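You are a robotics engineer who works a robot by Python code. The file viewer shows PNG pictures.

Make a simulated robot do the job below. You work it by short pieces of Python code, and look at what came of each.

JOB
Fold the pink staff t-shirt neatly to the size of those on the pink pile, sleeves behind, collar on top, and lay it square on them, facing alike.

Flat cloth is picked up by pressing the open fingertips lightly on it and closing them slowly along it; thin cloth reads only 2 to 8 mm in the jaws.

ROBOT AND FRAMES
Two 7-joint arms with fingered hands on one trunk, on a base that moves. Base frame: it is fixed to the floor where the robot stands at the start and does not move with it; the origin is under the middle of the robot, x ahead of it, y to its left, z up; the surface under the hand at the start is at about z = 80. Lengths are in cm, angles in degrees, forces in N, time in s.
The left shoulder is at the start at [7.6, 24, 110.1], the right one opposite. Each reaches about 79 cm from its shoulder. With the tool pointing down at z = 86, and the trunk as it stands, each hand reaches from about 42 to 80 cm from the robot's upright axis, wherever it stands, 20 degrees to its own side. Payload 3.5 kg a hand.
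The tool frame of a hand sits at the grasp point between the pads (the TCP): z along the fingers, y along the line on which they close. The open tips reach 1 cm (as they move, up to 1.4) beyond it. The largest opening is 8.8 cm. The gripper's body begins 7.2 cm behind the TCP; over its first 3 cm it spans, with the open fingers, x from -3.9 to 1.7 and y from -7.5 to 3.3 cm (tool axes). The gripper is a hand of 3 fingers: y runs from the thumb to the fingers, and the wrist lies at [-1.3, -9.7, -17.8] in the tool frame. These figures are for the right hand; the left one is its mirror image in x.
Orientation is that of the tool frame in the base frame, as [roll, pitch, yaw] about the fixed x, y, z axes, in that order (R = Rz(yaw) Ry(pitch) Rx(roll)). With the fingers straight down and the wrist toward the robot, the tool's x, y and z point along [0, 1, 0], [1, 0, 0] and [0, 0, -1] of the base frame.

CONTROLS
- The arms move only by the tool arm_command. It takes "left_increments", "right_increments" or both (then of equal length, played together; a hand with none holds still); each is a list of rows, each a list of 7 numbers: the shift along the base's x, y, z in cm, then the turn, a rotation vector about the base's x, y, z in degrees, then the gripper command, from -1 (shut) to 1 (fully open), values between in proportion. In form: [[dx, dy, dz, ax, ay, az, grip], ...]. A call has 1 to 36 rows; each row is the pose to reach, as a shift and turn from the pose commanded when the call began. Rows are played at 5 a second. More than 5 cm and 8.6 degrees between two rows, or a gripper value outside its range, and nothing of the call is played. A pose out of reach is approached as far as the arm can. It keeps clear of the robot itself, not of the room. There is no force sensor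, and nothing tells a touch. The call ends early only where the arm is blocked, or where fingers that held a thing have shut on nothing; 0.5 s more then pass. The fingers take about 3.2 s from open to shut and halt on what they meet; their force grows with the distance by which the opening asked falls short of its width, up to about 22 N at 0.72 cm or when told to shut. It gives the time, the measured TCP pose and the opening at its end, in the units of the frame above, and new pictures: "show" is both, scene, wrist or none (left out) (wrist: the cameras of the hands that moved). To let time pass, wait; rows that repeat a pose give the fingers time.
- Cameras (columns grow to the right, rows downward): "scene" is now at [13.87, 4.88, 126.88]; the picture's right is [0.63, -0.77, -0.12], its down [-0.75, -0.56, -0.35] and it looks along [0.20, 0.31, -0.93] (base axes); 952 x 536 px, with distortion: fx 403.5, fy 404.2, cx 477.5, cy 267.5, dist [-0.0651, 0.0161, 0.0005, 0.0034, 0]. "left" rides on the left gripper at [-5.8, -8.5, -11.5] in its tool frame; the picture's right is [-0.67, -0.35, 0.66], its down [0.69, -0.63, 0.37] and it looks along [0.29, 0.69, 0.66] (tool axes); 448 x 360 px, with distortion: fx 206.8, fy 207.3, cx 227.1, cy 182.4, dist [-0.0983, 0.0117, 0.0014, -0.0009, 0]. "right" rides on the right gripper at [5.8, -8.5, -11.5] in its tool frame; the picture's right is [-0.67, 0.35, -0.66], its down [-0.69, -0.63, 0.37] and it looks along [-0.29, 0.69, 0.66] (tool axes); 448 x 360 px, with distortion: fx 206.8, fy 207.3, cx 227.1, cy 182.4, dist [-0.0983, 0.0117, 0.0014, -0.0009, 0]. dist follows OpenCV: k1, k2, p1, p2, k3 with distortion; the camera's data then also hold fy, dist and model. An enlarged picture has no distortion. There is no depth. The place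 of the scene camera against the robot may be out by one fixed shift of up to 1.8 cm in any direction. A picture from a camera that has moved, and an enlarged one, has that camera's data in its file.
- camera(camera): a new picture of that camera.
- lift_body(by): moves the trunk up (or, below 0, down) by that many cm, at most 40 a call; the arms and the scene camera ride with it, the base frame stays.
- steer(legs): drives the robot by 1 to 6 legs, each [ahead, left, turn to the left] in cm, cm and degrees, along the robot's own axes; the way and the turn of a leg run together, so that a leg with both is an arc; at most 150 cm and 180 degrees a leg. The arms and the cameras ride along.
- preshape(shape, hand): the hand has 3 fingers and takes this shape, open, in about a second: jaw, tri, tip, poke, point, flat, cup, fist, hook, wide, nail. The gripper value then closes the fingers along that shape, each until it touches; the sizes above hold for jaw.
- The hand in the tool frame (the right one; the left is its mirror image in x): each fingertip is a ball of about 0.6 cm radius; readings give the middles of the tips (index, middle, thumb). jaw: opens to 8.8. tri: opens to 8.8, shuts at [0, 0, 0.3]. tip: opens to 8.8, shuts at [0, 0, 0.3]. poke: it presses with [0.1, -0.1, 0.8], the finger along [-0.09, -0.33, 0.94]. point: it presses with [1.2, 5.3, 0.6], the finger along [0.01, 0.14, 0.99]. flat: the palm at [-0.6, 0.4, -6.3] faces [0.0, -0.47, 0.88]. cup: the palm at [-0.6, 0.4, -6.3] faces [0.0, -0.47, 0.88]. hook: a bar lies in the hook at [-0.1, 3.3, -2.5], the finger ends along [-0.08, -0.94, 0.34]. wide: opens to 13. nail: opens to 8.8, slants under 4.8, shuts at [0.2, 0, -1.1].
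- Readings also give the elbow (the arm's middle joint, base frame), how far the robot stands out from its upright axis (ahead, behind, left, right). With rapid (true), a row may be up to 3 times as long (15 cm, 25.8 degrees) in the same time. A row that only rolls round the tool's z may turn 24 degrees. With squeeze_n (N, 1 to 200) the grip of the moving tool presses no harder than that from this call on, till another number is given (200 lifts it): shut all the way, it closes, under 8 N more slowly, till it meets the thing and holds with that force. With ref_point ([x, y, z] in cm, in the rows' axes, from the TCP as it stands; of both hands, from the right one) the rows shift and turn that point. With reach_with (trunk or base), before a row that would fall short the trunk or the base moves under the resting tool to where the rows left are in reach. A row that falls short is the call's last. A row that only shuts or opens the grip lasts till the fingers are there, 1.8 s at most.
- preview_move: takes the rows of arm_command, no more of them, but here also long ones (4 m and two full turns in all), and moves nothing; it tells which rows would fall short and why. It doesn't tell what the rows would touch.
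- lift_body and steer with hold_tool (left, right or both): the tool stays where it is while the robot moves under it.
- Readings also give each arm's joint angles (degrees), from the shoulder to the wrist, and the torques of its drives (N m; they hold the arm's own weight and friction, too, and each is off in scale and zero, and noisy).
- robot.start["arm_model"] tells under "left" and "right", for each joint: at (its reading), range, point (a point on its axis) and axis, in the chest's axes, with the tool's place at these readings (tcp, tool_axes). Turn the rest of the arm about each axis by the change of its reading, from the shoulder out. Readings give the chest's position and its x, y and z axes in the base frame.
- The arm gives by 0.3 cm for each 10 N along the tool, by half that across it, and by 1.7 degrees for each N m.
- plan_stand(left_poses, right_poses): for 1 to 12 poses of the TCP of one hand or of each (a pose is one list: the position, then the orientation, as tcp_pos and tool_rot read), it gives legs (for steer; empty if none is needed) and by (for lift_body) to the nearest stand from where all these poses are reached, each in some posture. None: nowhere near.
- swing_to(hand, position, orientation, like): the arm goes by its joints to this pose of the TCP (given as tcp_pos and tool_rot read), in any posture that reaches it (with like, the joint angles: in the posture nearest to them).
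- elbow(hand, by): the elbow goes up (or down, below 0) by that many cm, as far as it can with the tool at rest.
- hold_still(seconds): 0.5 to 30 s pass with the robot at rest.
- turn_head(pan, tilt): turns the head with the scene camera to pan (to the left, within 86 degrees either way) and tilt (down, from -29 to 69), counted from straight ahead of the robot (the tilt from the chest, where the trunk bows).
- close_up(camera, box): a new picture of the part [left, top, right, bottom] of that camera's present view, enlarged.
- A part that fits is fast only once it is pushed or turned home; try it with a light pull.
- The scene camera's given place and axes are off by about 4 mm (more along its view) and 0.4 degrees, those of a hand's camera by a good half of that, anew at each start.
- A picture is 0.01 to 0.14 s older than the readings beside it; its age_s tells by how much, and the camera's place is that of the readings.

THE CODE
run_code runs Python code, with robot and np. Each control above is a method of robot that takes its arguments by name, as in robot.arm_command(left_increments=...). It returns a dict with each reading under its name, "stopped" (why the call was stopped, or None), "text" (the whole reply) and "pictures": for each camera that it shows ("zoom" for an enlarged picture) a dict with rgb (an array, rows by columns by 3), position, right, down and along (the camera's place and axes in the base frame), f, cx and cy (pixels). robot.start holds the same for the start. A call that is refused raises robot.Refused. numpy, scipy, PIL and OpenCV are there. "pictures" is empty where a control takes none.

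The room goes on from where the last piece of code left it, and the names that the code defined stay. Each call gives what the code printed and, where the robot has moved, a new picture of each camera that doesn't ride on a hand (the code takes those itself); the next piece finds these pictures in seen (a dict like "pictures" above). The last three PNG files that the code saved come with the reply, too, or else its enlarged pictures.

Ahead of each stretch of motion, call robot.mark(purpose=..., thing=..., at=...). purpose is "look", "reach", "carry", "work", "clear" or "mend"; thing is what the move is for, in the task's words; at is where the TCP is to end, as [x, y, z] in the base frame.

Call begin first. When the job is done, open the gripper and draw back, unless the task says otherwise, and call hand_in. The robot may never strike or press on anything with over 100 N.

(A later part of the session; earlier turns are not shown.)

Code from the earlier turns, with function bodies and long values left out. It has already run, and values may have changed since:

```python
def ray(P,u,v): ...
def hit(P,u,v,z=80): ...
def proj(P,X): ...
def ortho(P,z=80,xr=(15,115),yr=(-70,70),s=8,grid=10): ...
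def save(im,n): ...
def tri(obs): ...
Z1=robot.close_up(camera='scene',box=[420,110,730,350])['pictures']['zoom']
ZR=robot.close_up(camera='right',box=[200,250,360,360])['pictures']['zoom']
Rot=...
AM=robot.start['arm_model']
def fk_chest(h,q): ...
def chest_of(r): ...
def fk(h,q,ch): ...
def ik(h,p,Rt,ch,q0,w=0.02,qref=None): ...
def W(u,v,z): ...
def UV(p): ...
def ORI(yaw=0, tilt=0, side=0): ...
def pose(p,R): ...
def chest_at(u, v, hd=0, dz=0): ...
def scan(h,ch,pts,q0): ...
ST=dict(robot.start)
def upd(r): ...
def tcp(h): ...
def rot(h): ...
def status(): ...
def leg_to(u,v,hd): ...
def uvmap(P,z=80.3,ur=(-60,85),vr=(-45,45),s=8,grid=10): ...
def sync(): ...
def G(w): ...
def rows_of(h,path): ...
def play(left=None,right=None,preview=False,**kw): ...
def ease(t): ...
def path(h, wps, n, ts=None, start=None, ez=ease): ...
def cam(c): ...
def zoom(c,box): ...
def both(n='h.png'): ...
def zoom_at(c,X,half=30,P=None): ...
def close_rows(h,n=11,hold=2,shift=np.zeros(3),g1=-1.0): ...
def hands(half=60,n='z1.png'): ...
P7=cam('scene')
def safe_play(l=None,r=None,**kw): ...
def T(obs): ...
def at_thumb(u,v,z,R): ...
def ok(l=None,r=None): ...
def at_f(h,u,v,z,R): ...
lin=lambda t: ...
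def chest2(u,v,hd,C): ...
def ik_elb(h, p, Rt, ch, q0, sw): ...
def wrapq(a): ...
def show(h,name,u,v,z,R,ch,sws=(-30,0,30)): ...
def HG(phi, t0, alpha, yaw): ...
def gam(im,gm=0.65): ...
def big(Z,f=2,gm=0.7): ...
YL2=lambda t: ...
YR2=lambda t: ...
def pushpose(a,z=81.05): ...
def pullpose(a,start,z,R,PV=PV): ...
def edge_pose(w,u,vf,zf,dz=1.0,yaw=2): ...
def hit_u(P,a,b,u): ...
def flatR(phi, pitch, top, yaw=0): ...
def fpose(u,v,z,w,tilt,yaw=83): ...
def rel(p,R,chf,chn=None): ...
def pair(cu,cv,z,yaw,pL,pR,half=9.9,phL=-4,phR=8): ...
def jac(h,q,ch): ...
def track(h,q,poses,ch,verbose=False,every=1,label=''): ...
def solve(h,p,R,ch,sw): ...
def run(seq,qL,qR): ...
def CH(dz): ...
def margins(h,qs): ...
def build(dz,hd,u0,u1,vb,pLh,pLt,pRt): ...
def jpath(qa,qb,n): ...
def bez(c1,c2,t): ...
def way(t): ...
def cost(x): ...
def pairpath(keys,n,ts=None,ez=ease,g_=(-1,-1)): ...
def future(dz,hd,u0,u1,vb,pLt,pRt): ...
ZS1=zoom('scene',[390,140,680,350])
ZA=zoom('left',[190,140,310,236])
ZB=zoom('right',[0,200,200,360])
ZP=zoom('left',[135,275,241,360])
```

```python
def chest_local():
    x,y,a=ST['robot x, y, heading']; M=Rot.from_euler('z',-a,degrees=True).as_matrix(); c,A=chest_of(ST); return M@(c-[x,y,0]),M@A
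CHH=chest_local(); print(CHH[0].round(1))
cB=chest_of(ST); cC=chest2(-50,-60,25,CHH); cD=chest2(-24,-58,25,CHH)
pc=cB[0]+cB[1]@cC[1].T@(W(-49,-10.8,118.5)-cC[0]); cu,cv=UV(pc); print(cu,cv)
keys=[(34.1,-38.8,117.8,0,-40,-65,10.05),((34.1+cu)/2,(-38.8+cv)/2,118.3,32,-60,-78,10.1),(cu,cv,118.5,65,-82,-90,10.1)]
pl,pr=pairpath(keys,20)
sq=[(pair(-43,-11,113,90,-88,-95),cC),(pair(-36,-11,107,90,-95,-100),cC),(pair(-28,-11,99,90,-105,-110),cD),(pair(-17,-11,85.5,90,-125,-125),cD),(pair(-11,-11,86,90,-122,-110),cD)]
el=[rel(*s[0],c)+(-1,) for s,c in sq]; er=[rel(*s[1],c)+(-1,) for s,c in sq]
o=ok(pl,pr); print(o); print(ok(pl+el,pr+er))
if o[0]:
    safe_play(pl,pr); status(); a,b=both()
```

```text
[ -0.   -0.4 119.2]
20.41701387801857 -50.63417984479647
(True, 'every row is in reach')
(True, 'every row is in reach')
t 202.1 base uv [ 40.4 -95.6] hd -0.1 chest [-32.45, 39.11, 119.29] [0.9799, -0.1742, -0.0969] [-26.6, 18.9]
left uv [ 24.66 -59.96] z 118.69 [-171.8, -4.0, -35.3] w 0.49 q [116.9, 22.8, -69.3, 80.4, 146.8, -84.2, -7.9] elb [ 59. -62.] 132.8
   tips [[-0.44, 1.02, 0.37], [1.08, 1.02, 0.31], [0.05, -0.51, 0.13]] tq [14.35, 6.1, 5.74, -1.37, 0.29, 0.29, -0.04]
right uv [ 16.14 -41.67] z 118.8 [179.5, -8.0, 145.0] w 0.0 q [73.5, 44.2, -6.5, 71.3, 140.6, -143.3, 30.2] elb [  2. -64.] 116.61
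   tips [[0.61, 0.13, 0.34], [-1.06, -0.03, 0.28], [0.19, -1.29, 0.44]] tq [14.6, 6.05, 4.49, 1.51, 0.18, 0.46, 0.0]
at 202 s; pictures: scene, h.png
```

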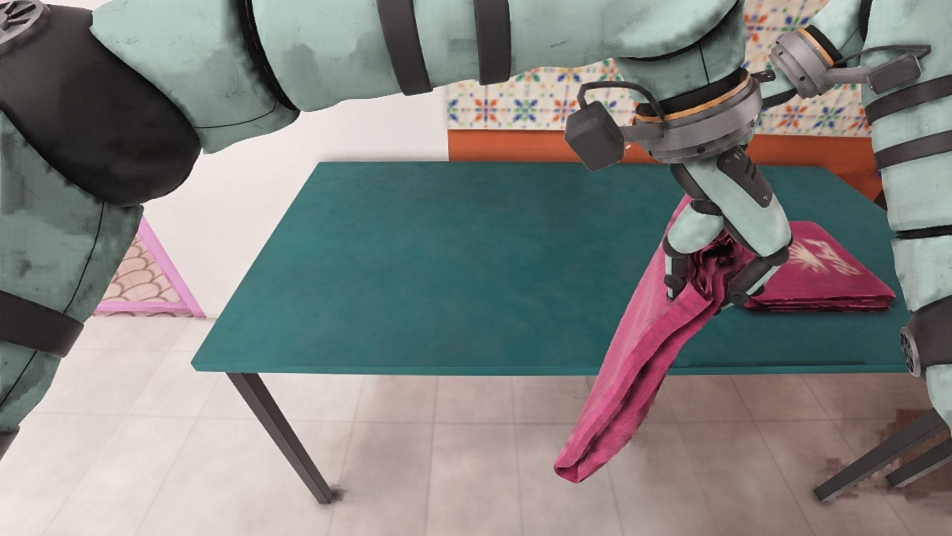

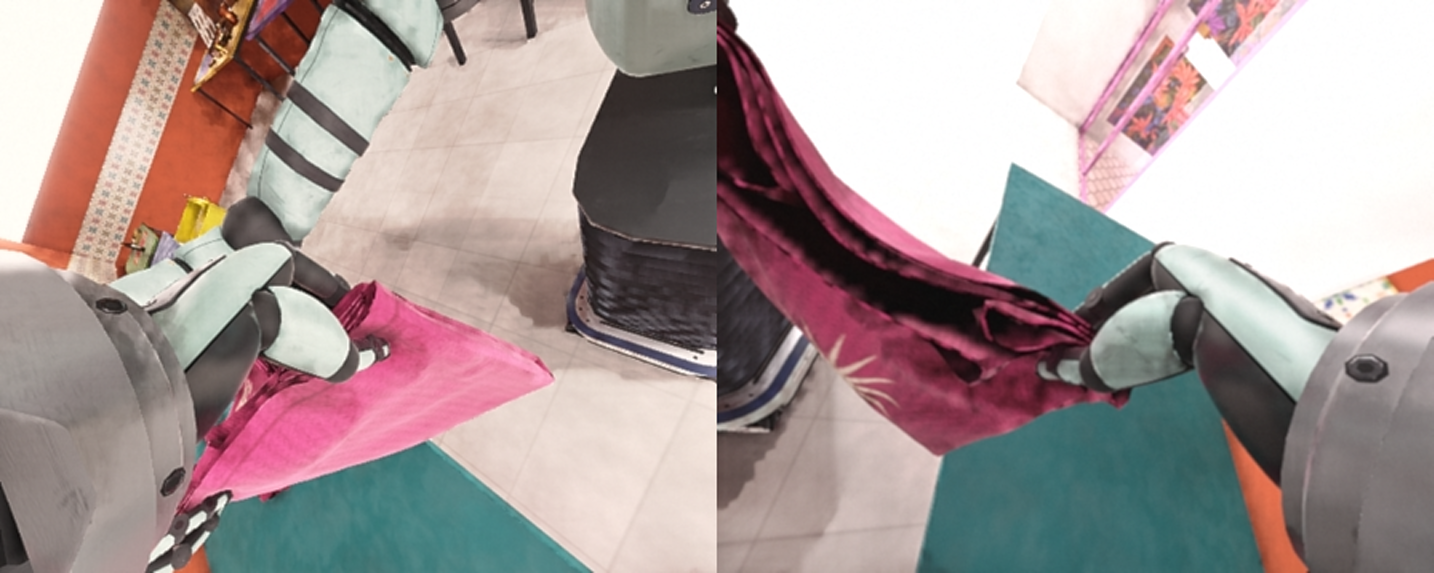

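```python
Ps=cam('scene')
print('near bottom',T([(Ps,562,476),(a,553/1.6,379/1.6)]))
lg=leg_to(-50,-60,25); print(lg)
r=upd(robot.steer(legs=[lg])); sync(); status()
a,b=both()
```

```text
near bottom ([29.8, -60.7], np.float64(88.3), [0.31, 0.31])
[15.416841755020215, -96.70660517483057, 25.1]
t 207.8 base uv [-48.4 -61.2] hd 24.8 chest [-13.08, -53.81, 119.3] [0.9617, 0.2564, -0.0967] [-26.6, 18.8]
left uv [-47.   -21.81] z 118.69 [-171.8, -4.0, -10.3] w 0.49 q [116.9, 22.8, -69.3, 80.4, 146.7, -84.1, -7.9] elb [-17. -38.] 132.8
   tips [[-0.44, 1.02, 0.37], [1.08, 1.02, 0.31], [0.12, -0.45, 0.16]] tq [14.77, 6.05, 5.37, -1.44, 0.26, 0.2, -0.1]
right uv [-46.89  -1.66] z 118.81 [179.5, -8.0, 170.0] w 0.0 q [73.5, 44.1, -6.5, 71.4, 140.5, -143.2, 30.2] elb [-69. -15.] 116.6
   tips [[0.52, 0.2, 0.3], [-1.06, -0.03, 0.28], [0.19, -1.29, 0.44]] tq [13.78, 6.12, 4.64, 1.22, 0.11, 0.39, -0.08]
at 208 s; pictures: scene, h.png
```

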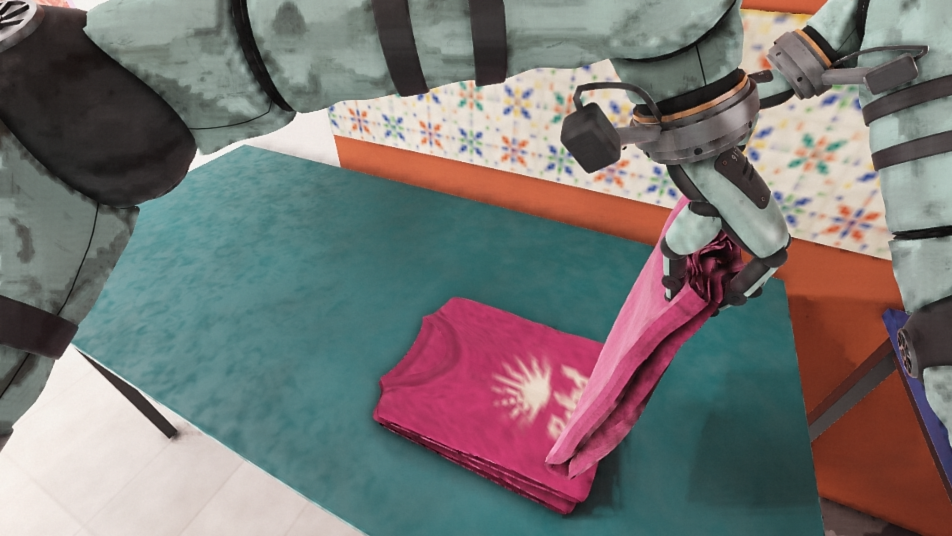

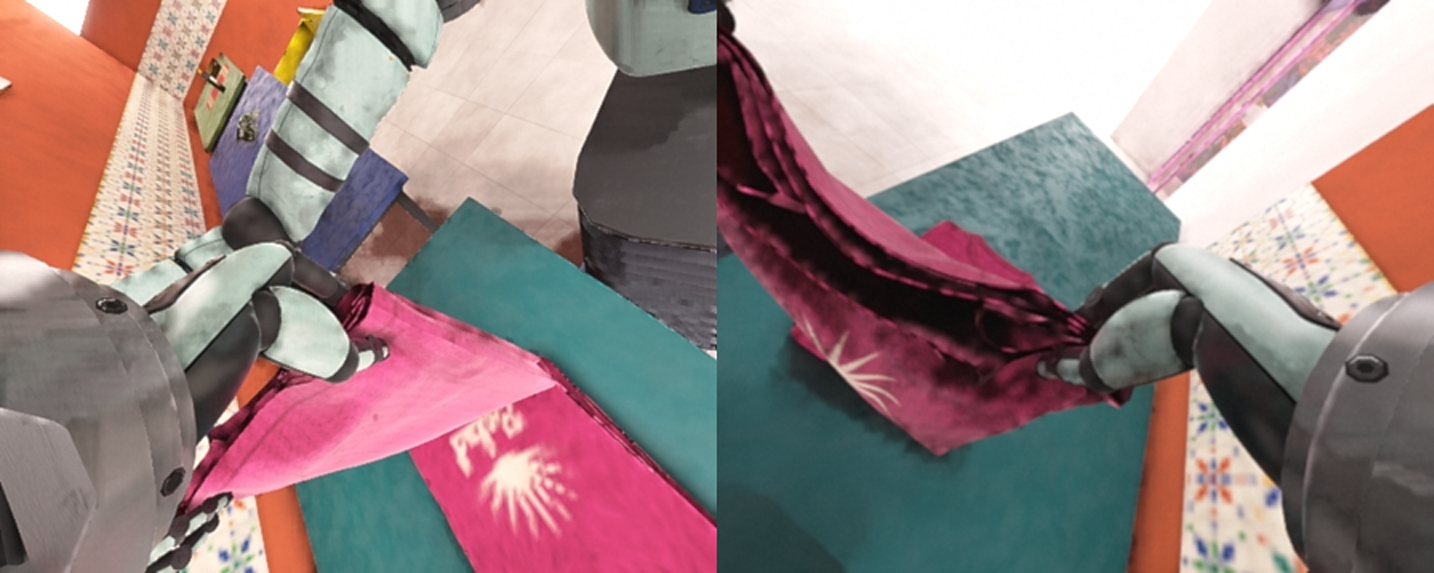

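```python
ZS1=zoom('scene',[350,285,700,530]); save(ZS1['rgb'],'z2.png')
ZA=zoom('left',[240,180,410,316]); ZB=zoom('right',[20,190,190,326]); save(np.hstack([big(ZA,1.6,0.9),big(ZB,1.6,0.7)]),'z1.png')
Ps=cam('scene'); save(uvmap(Ps,z=83,ur=(-60,-3),vr=(-33,12),s=16,grid=5),'o1.png')
```

```text
at 209 s; pictures: z2.png, z1.png, o1.png
```

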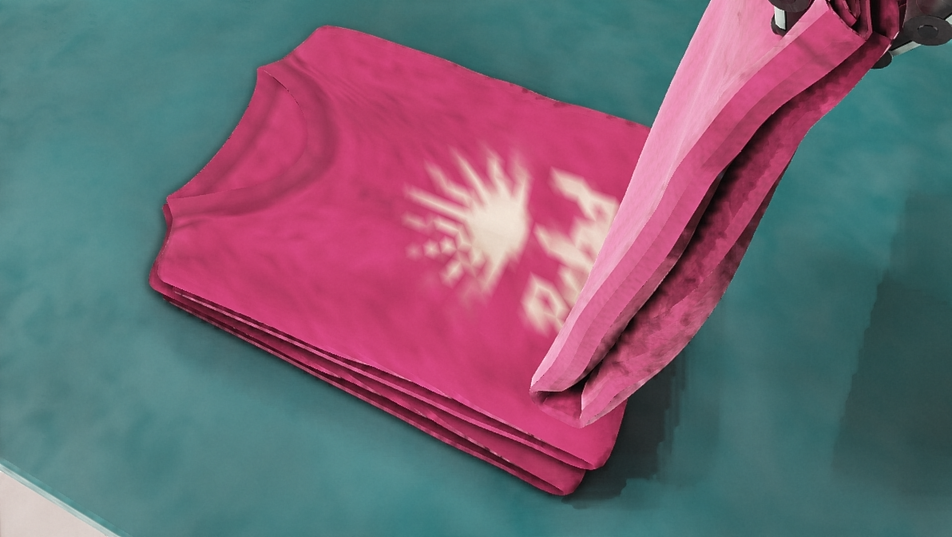

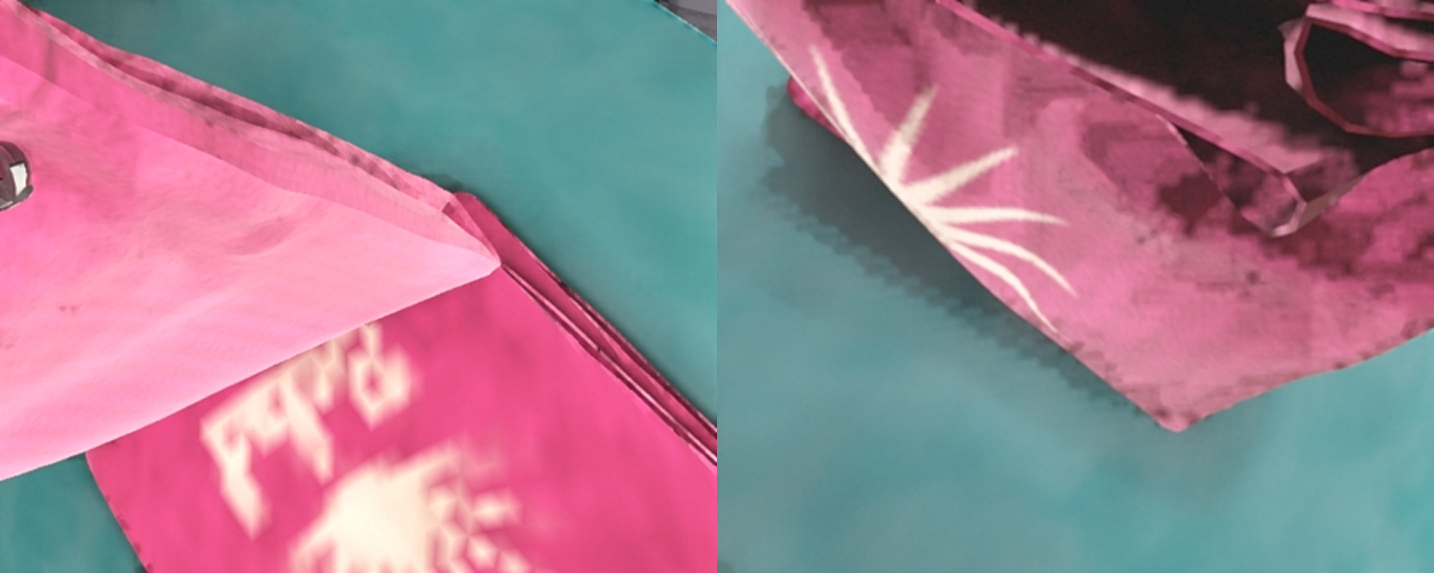

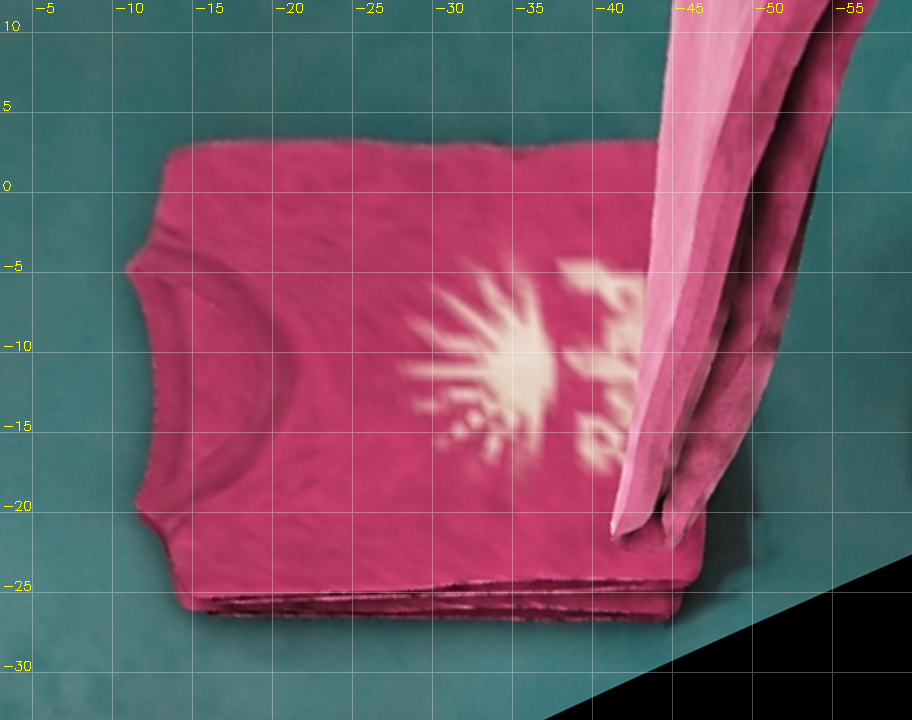

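```python
status()
```

```text
t 207.8 base uv [-48.4 -61.2] hd 24.8 chest [-13.08, -53.81, 119.3] [0.9617, 0.2564, -0.0967] [-26.6, 18.8]
left uv [-47.   -21.81] z 118.69 [-171.8, -4.0, -10.3] w 0.49 q [116.9, 22.8, -69.3, 80.4, 146.7, -84.1, -7.9] elb [-17. -38.] 132.8
   tips [[-0.44, 1.02, 0.37], [1.08, 1.02, 0.31], [0.12, -0.45, 0.16]] tq [14.77, 6.05, 5.37, -1.44, 0.26, 0.2, -0.1]
right uv [-46.89  -1.66] z 118.81 [179.5, -8.0, 170.0] w 0.0 q [73.5, 44.1, -6.5, 71.4, 140.5, -143.2, 30.2] elb [-69. -15.] 116.6
   tips [[0.52, 0.2, 0.3], [-1.06, -0.03, 0.28], [0.19, -1.29, 0.44]] tq [13.78, 6.12, 4.64, 1.22, 0.11, 0.39, -0.08]
at 209 s; pictures: none, as the robot has not moved
```

```python
P=cam('scene'); save(P['rgb'],'s.png')
a,b=both()
print(P['position'],P['along'])
save(uvmap(P,83,(-65,5),(-40,20),12,5),'m.png')
```

```text
[  0.91 -50.16 139.79] [ 0.7336  0.1974 -0.6502]
at 209 s; pictures: s.png, h.png, m.png
```

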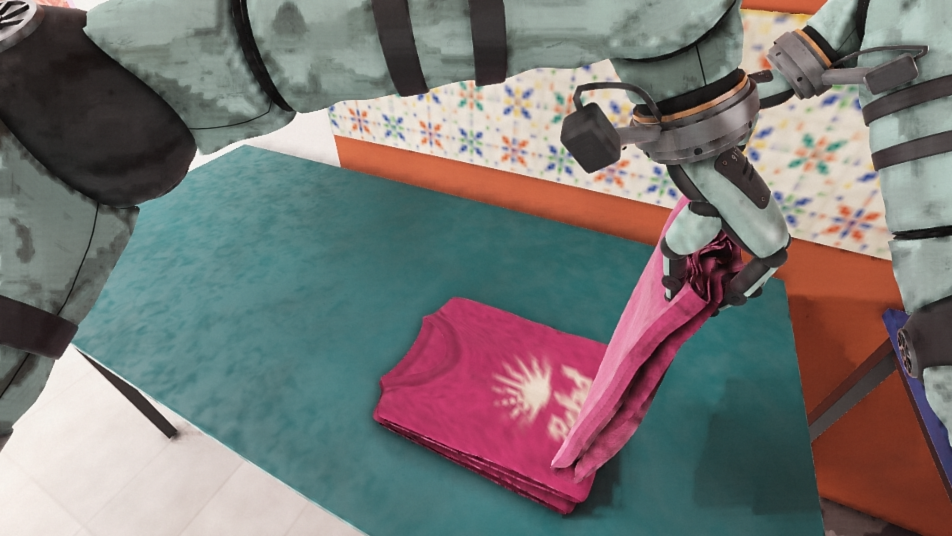

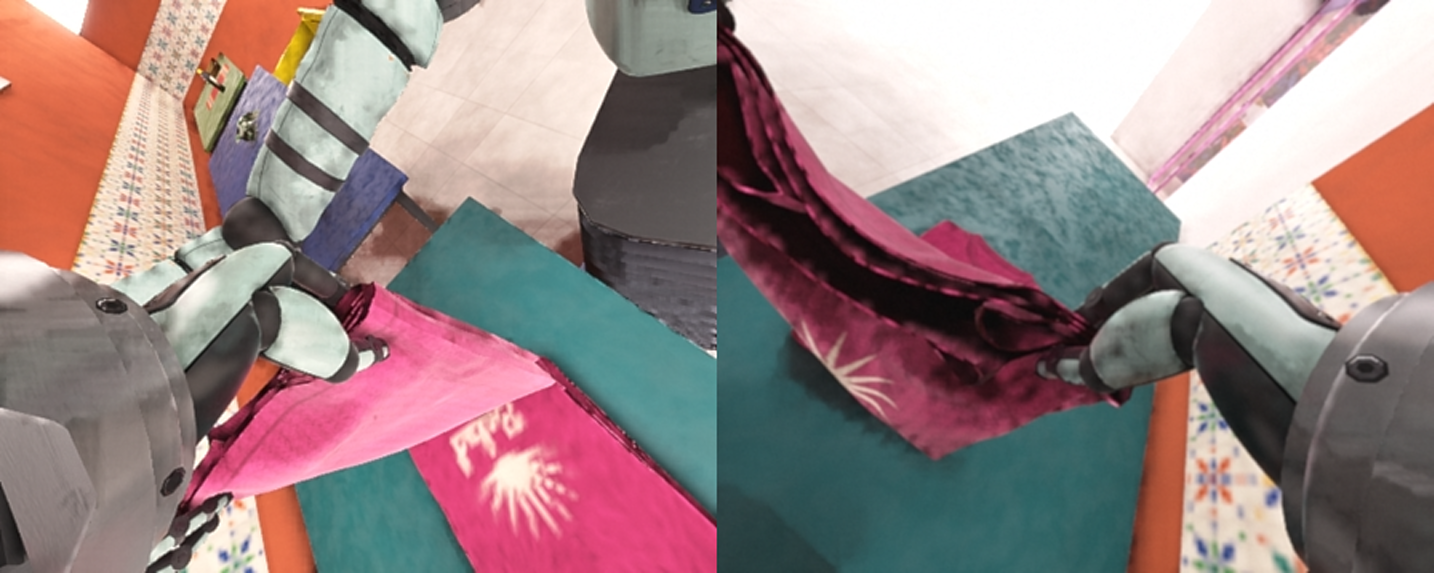

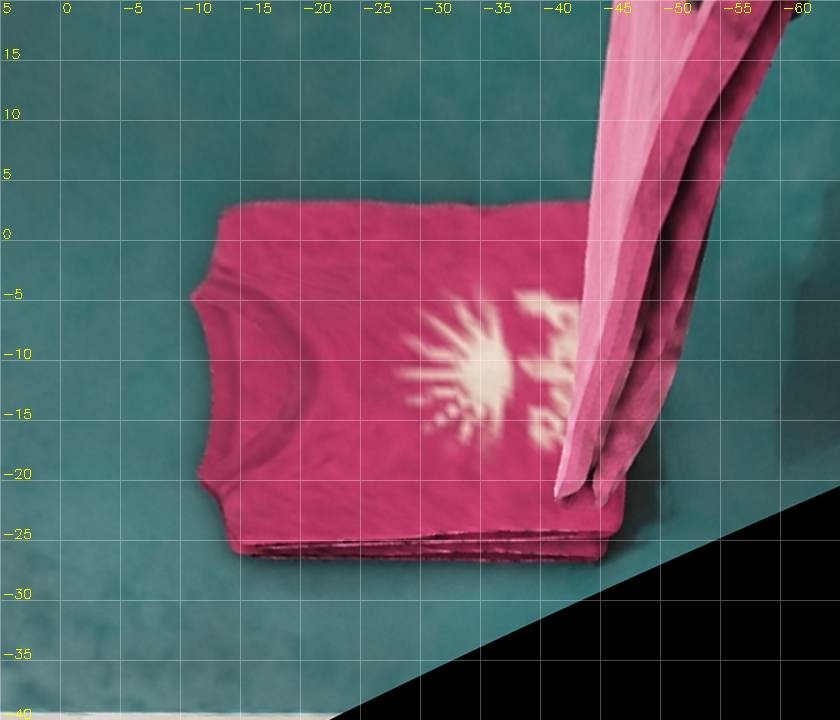

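```python
Zs=zoom('scene',[480,380,720,515]); save(big(Zs,1.3),'z1.png')
Zl=zoom('left',[270,160,420,280]); save(big(Zl,2.2),'z2.png')
Zr=zoom('right',[20,170,220,330]); save(big(Zr,2.2),'z3.png')
print(Zs['rgb'].shape,Zl['rgb'].shape,Zr['rgb'].shape)
```

```text
(537, 952, 3) (358, 448, 3) (358, 448, 3)
at 209 s; pictures: z1.png, z2.png, z3.png
```

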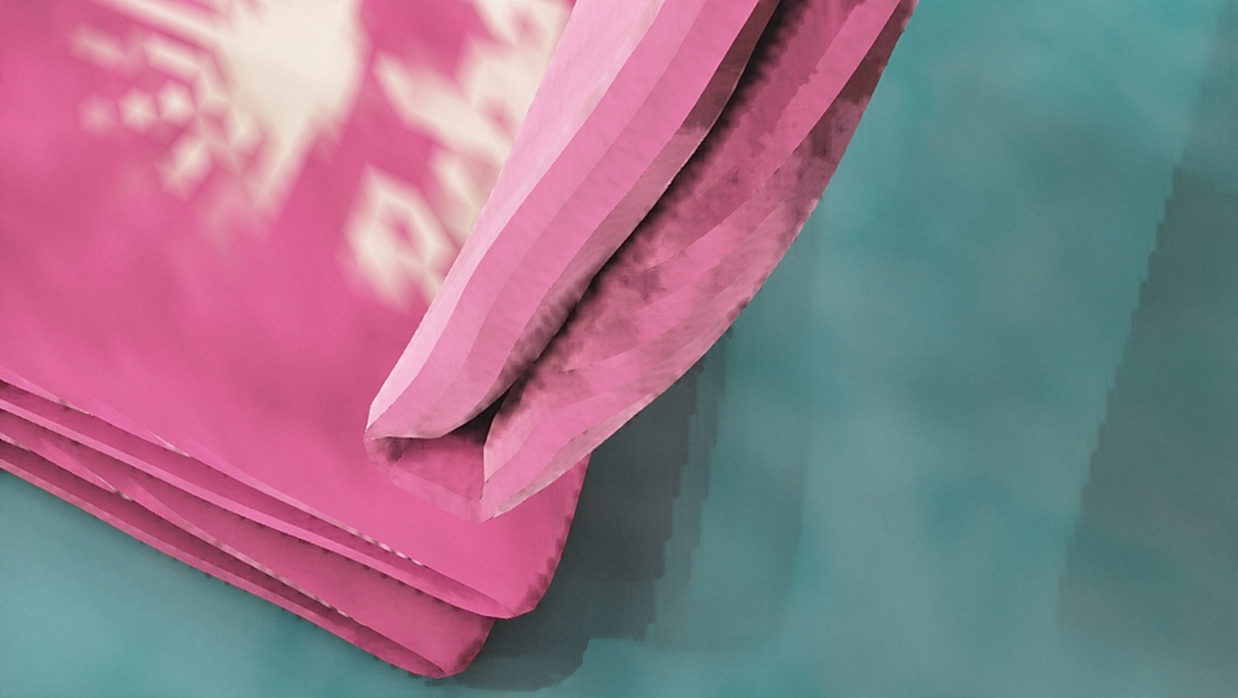

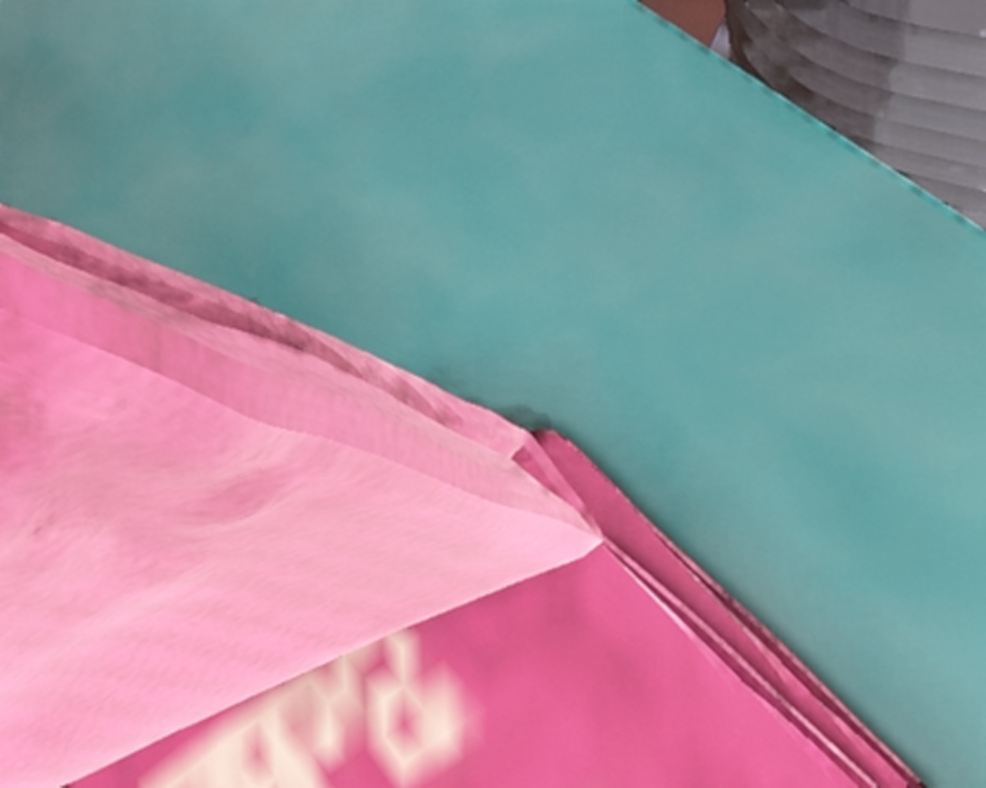

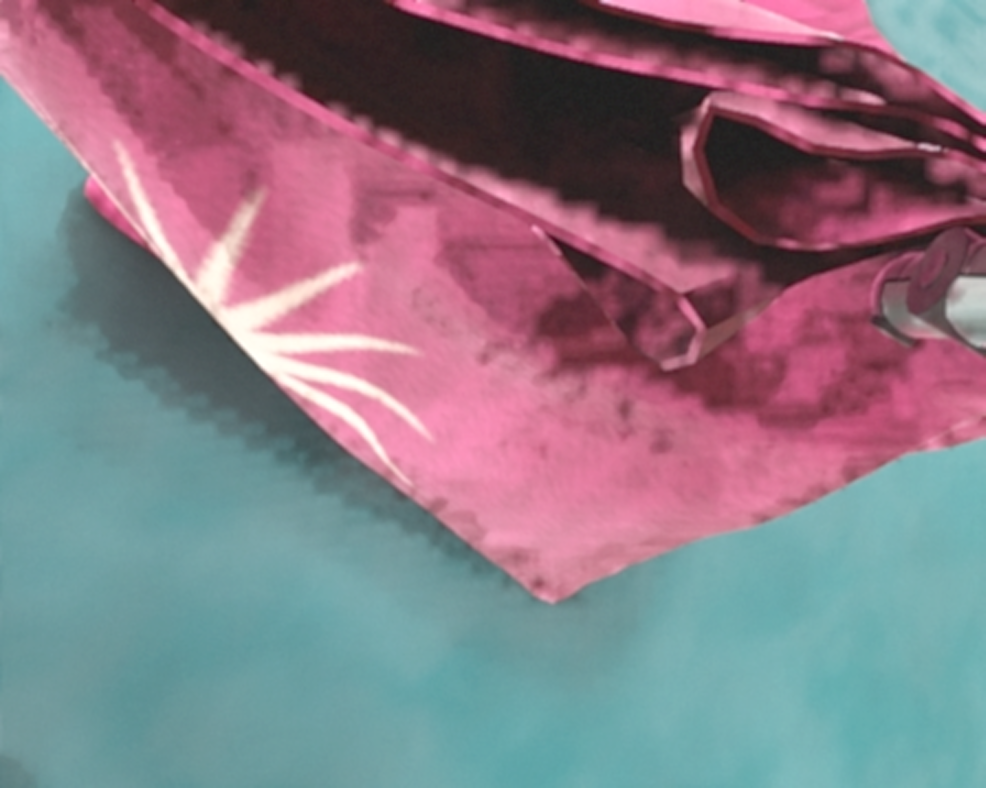

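```python
print(T([(Zs,368/1.3,430/1.3),(Zl,602/2.2,542/2.2)]))
print(T([(Zs,487/1.3,430/1.3),(Zl,512/2.2,458/2.2)]))
print(T([(Zs,485/1.3,520/1.3),(Zl,527/2.2,432/2.2)]))
print('pile lower corner',T([(Zs,450/1.3,678/1.3),(Zl,548/2.2,430/2.2)]))
# R letter hole
print('letter',T([(Zs,400/1.3,232/1.3),(Zl,410/2.2,718/2.2)]))
for z in (82.5,83,83.5): print(z,UV(hit(Zs,520/1.3,614/1.3,z)).round(1),UV(hit(Zs,590/1.3,460/1.3,z)).round(1))
for z in (88,90,92,95): print(z,UV(hit(Zr,552/2.2,602/2.2,z)).round(1))
print([hit_u(Zs,x/1.3,y/1.3,-47) for x,y in [(485,520),(740,310)]])
```

```text
([-41.7, -24.8], np.float64(90.3), [0.22, 0.22])
([-44.2, -25.0], np.float64(93.2), [0.22, 0.22])
([-44.9, -25.5], np.float64(90.1), [0.25, 0.25])
pile lower corner ([-45.6, -25.3], np.float64(79.9), [0.37, 0.37])
letter ([-40.9, -15.7], np.float64(83.6), [0.33, 0.33])
82.5 [-46.4 -24.1] [-47.2 -19.4]
83 [-46.4 -24.3] [-47.2 -19.6]
83.5 [-46.3 -24.5] [-47.2 -19.9]
88 [-51.5   0.2]
90 [-51.7  -0.1]
92 [-51.9  -0.3]
95 [-52.2  -0.8]
[[np.float64(-3.2), np.float64(39.6)], [np.float64(-27.5), np.float64(106.3)]]
at 209 s; pictures: none, as the robot has not moved
```

```python
for n,Pc in (('scene',P),('left',a),('right',b)): print(n,UV(Pc['position']).round(1),round(Pc['position'][2],1))
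Zl2=zoom('left',[90,190,360,360]); save(big(Zl2,2.6),'z2.png')
Zr2=zoom('right',[0,130,290,330]); save(big(Zr2,2.6),'z3.png')
Zs2=zoom('scene',[520,150,880,520]); save(big(Zs2,1.6),'z1.png'); print(Zs2['rgb'].shape,Zl2['rgb'].shape,Zr2['rgb'].shape)
```

```text
scene [-42.3 -47.5] 139.8
left [-40.3 -28.4] 130.9
right [-55.7  -5.8] 130.9
(537, 952, 3) (358, 448, 3) (358, 448, 3)
at 209 s; pictures: z2.png, z3.png, z1.png
```

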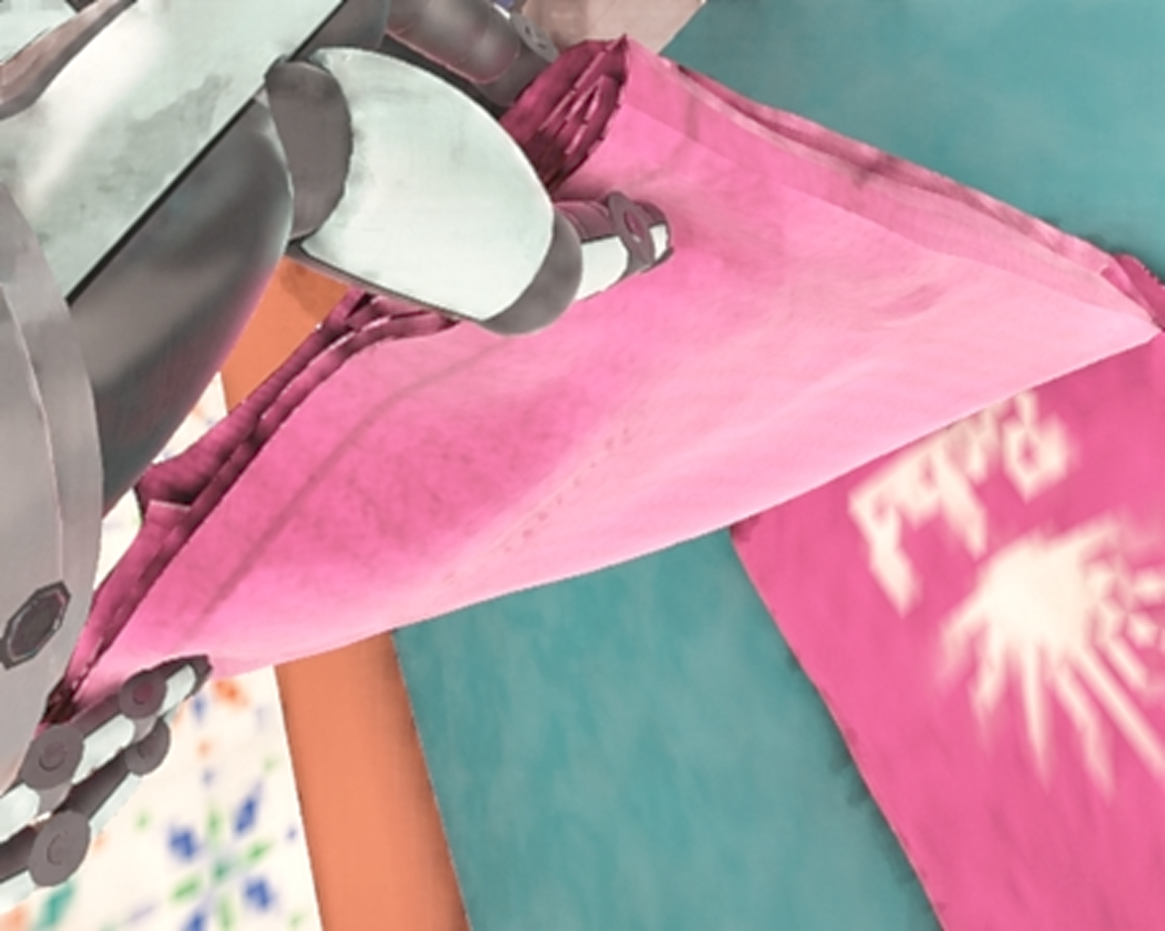

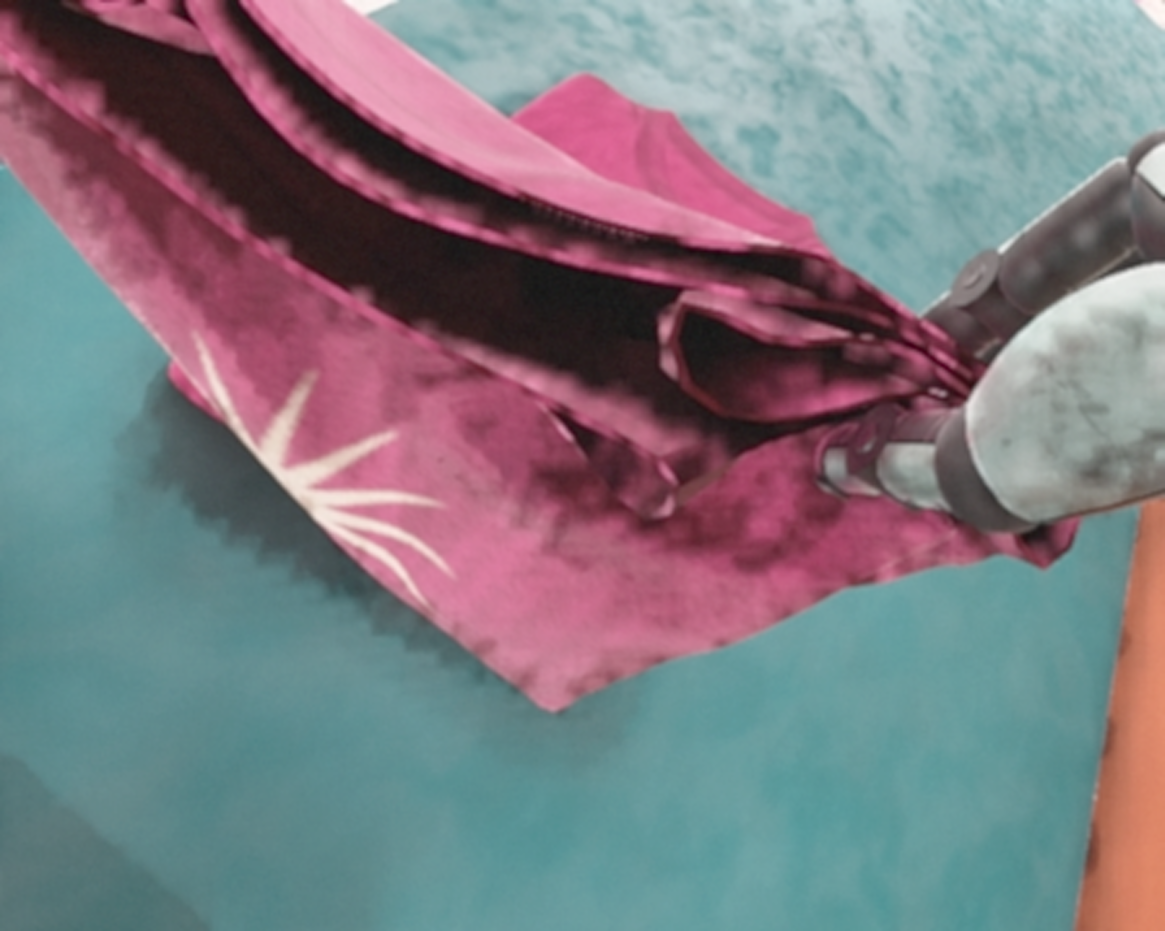

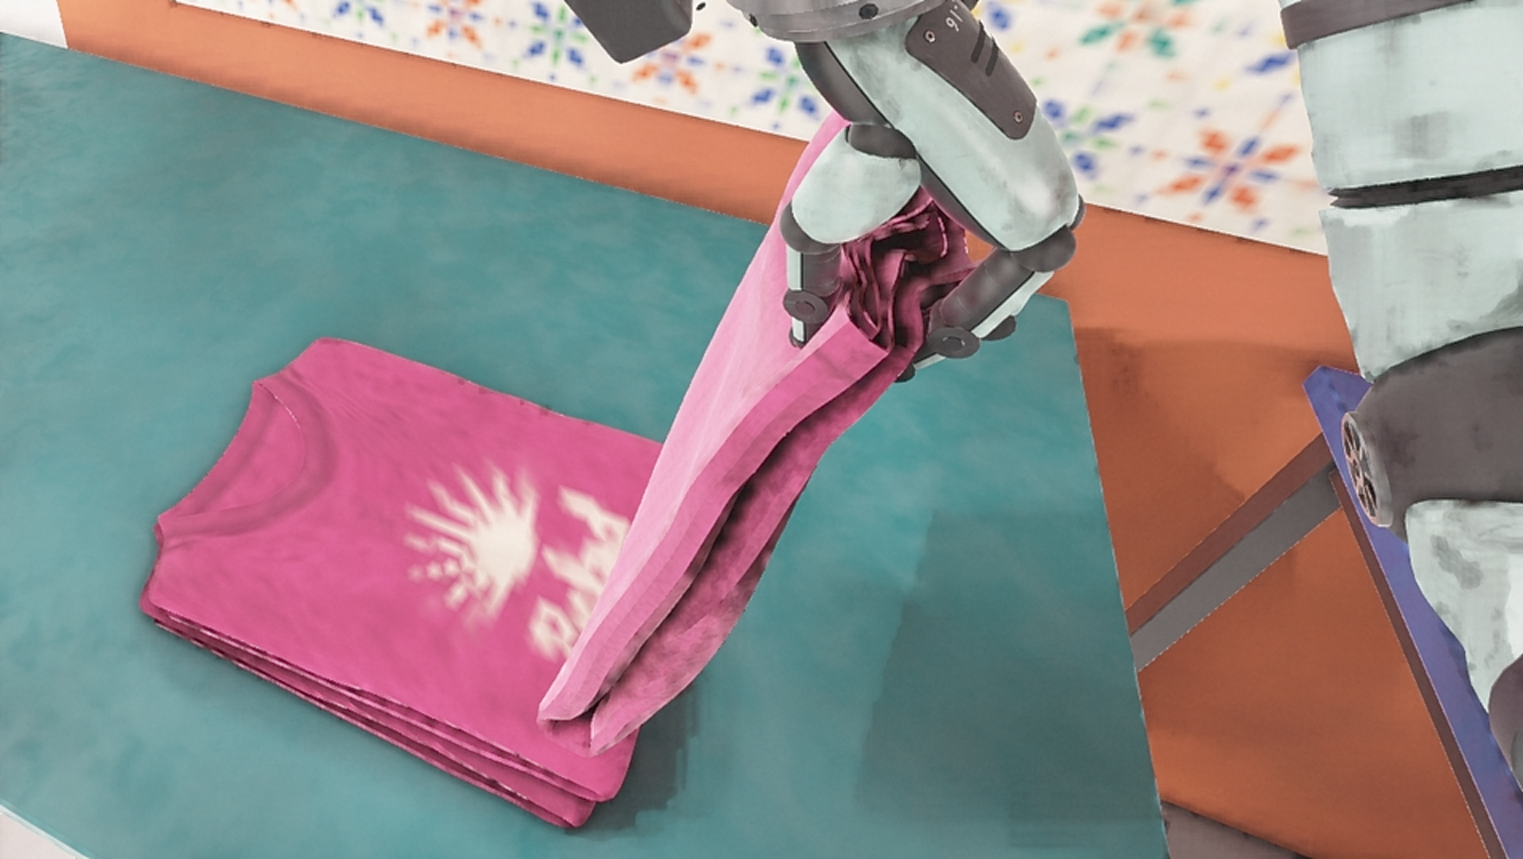

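```python
k0=(-46.95,-11.73,118.75,90,-82,-90,10.1)
keysA=[k0,(-49.8,-10.3,115.0,98,-83,-90,10.1),(-50.2,-10.0,111.9,99,-84,-90,10.1)]
pl,pr=pairpath(keysA,8,[0,0.6,1]); print(ok(pl,pr))
keysB=[keysA[-1],(-45,-10.2,111.4,97,-88,-94,10.1),(-39.5,-10.5,108.6,94,-94,-99,10.1),(-33.5,-10.8,104,91,-100,-104,10.1)]
pl2,pr2=pairpath(keysB,12); print(ok(pl+pl2,pr+pr2))
ch=chest_of(ST)
ql=track('left',ST['left_joint angles'],pl+pl2,ch,True,4); qr=track('right',ST['right_joint angles'],pr+pr2,ch,True,4)
print([ (h,AM[h]['range']) for h in ('left','right')])
```

```text
(True, 'every row is in reach')
(True, 'every row is in reach')
l  3 [117, 17, -73, 78, 140, -76, -3] marg 24 j 5 elb(ch) [32. 16. 16.] wr(ch) [ 36. -12.  19.] ez 132.0
l  7 [114, 15, -75, 79, 134, -70, -2] marg 30 j 5 elb(ch) [33. 16. 14.] wr(ch) [ 36. -13.  15.] ez 130.0
l  11 [108, 24, -73, 87, 133, -68, -7] marg 30 j 5 elb(ch) [34. 21. 12.] wr(ch) [39. -7. 14.] ez 128.0
l  15 [94, 35, -69, 94, 134, -68, -21] marg 29 j 5 elb(ch) [35. 29.  7.] wr(ch) [43.  1. 10.] ez 123.0
l  19 [82, 41, -65, 94, 139, -70, -35] marg 25 j 5 elb(ch) [34. 34.  2.] wr(ch) [47.  8.  5.] ez 118.0
r  3 [72, 43, -6, 65, 144, -148, 22] marg 15 j 6 elb(ch) [ 33. -38.  -0.] wr(ch) [ 54. -36.  19.] ez 116.0
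r  7 [68, 40, -3, 66, 140, -149, 18] marg 15 j 6 elb(ch) [ 32. -37.  -3.] wr(ch) [ 55. -36.  15.] ez 113.0
r  11 [72, 34, -5, 63, 132, -147, 19] marg 16 j 6 elb(ch) [ 34. -34.  -2.] wr(ch) [ 56. -31.  16.] ez 114.0
r  15 [75, 24, -5, 56, 113, -141, 16] marg 22 j 6 elb(ch) [ 35. -28.  -2.] wr(ch) [ 59. -24.  13.] ez 113.0
r  19 [78, 17, -7, 45, 95, -129, 7] marg 35 j 6 elb(ch) [ 36. -24.  -2.] wr(ch) [ 61. -18.  10.] ez 114.0
[('left', [[-66.0, 170.0], [-23.0, 147.0], [-147.0, 147.0], [2.0, 144.0], [-164.0, 164.0], [-164.0, 164.0], [-172.0, 172.0]]), ('right', [[-66.0, 170.0], [-23.0, 147.0], [-147.0, 147.0], [2.0, 144.0], [-164.0, 164.0], [-164.0, 164.0], [-172.0, 172.0]])]
at 209 s; pictures: scene
```

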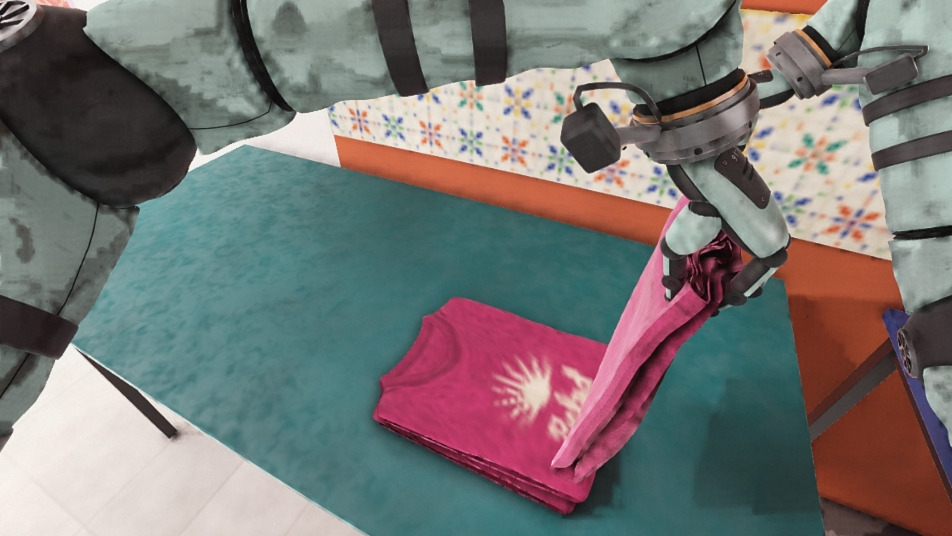

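```python
robot.mark(purpose='carry',thing='folded pink staff t-shirt onto the pink pile',at=W(-16.7,-21.3,85.3).round(1).tolist())
keysA=[k0,(-49.8,-10.3,115.2,98,-83,-90,10.1),(-50.2,-10.0,112.2,99,-84,-90,10.1)]
pl,pr=pairpath(keysA,9,[0,0.6,1]); r=safe_play(pl,pr); status()
Zs=zoom('scene',[480,380,720,515]); save(big(Zs,1.3),'z1.png')
a,b=both()
```

```text
t 211.4 base uv [-48.4 -61.2] hd 24.8 chest [-13.02, -53.9, 119.3] [0.9617, 0.2564, -0.0971] [-26.6, 18.8]
left uv [-51.8 -19.9] z 112.19 [-173.8, -4.0, -1.6] w 0.49 q [114.2, 15.0, -74.4, 79.3, 133.5, -70.5, -1.7] elb [-20. -37.] 129.9
   tips [[-0.44, 1.02, 0.37], [1.08, 1.02, 0.31], [0.12, -0.45, 0.16]] tq [14.61, 7.36, 5.82, -0.32, 0.23, 0.34, 0.05]
right uv [-4.867e+01  3.000e-02] z 112.12 [179.7, -7.9, 179.0] w 0.0 q [68.0, 44.7, -9.7, 66.5, 140.2, -139.5, 11.7] elb [-70. -16.] 114.2
   tips [[0.52, 0.2, 0.3], [-1.06, -0.03, 0.28], [0.19, -1.29, 0.44]] tq [14.84, 6.26, 4.72, 2.04, 0.26, 0.46, 0.0]
at 212 s; pictures: scene, z1.png, h.png
```

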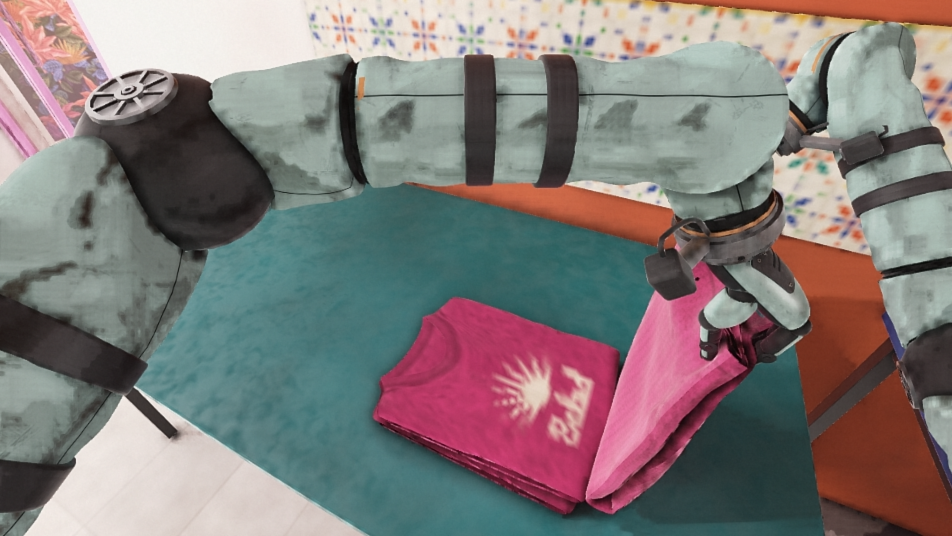

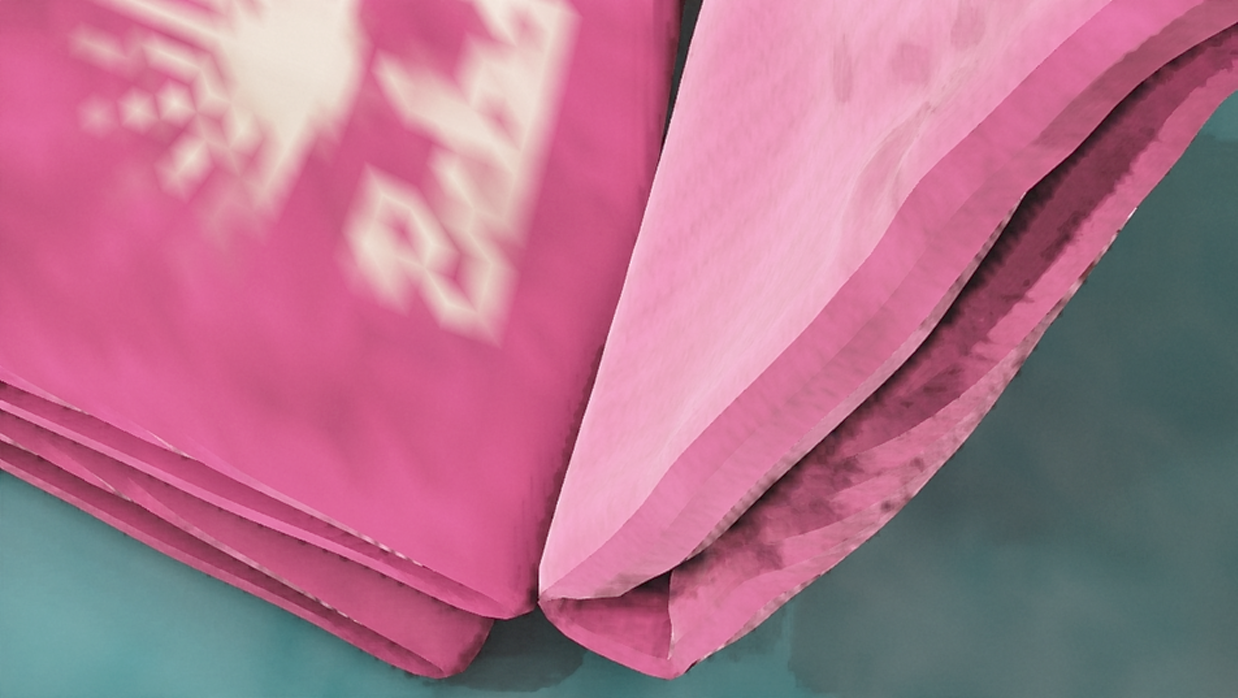

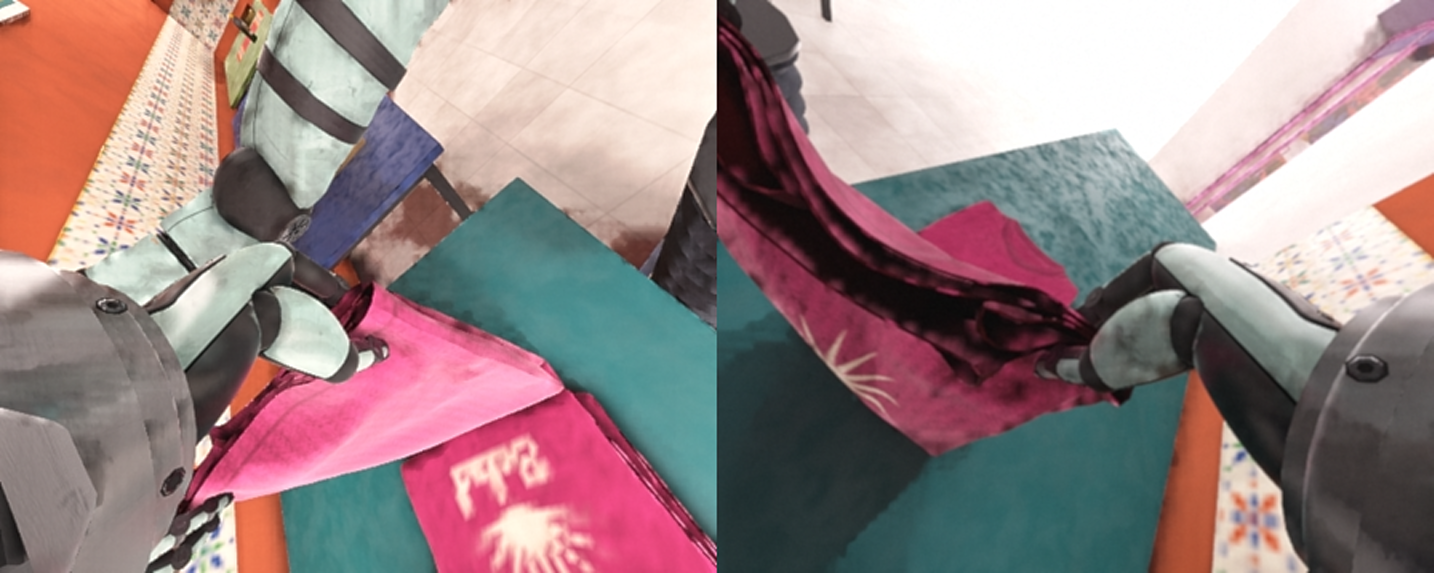

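```python
Zl=zoom('left',[290,190,410,286]); save(big(Zl,2.2),'z2.png')
P=cam('scene'); save(uvmap(P,83,(-65,5),(-40,20),12,5),'m.png')
```

```text
at 212 s; pictures: z2.png, m.png
```

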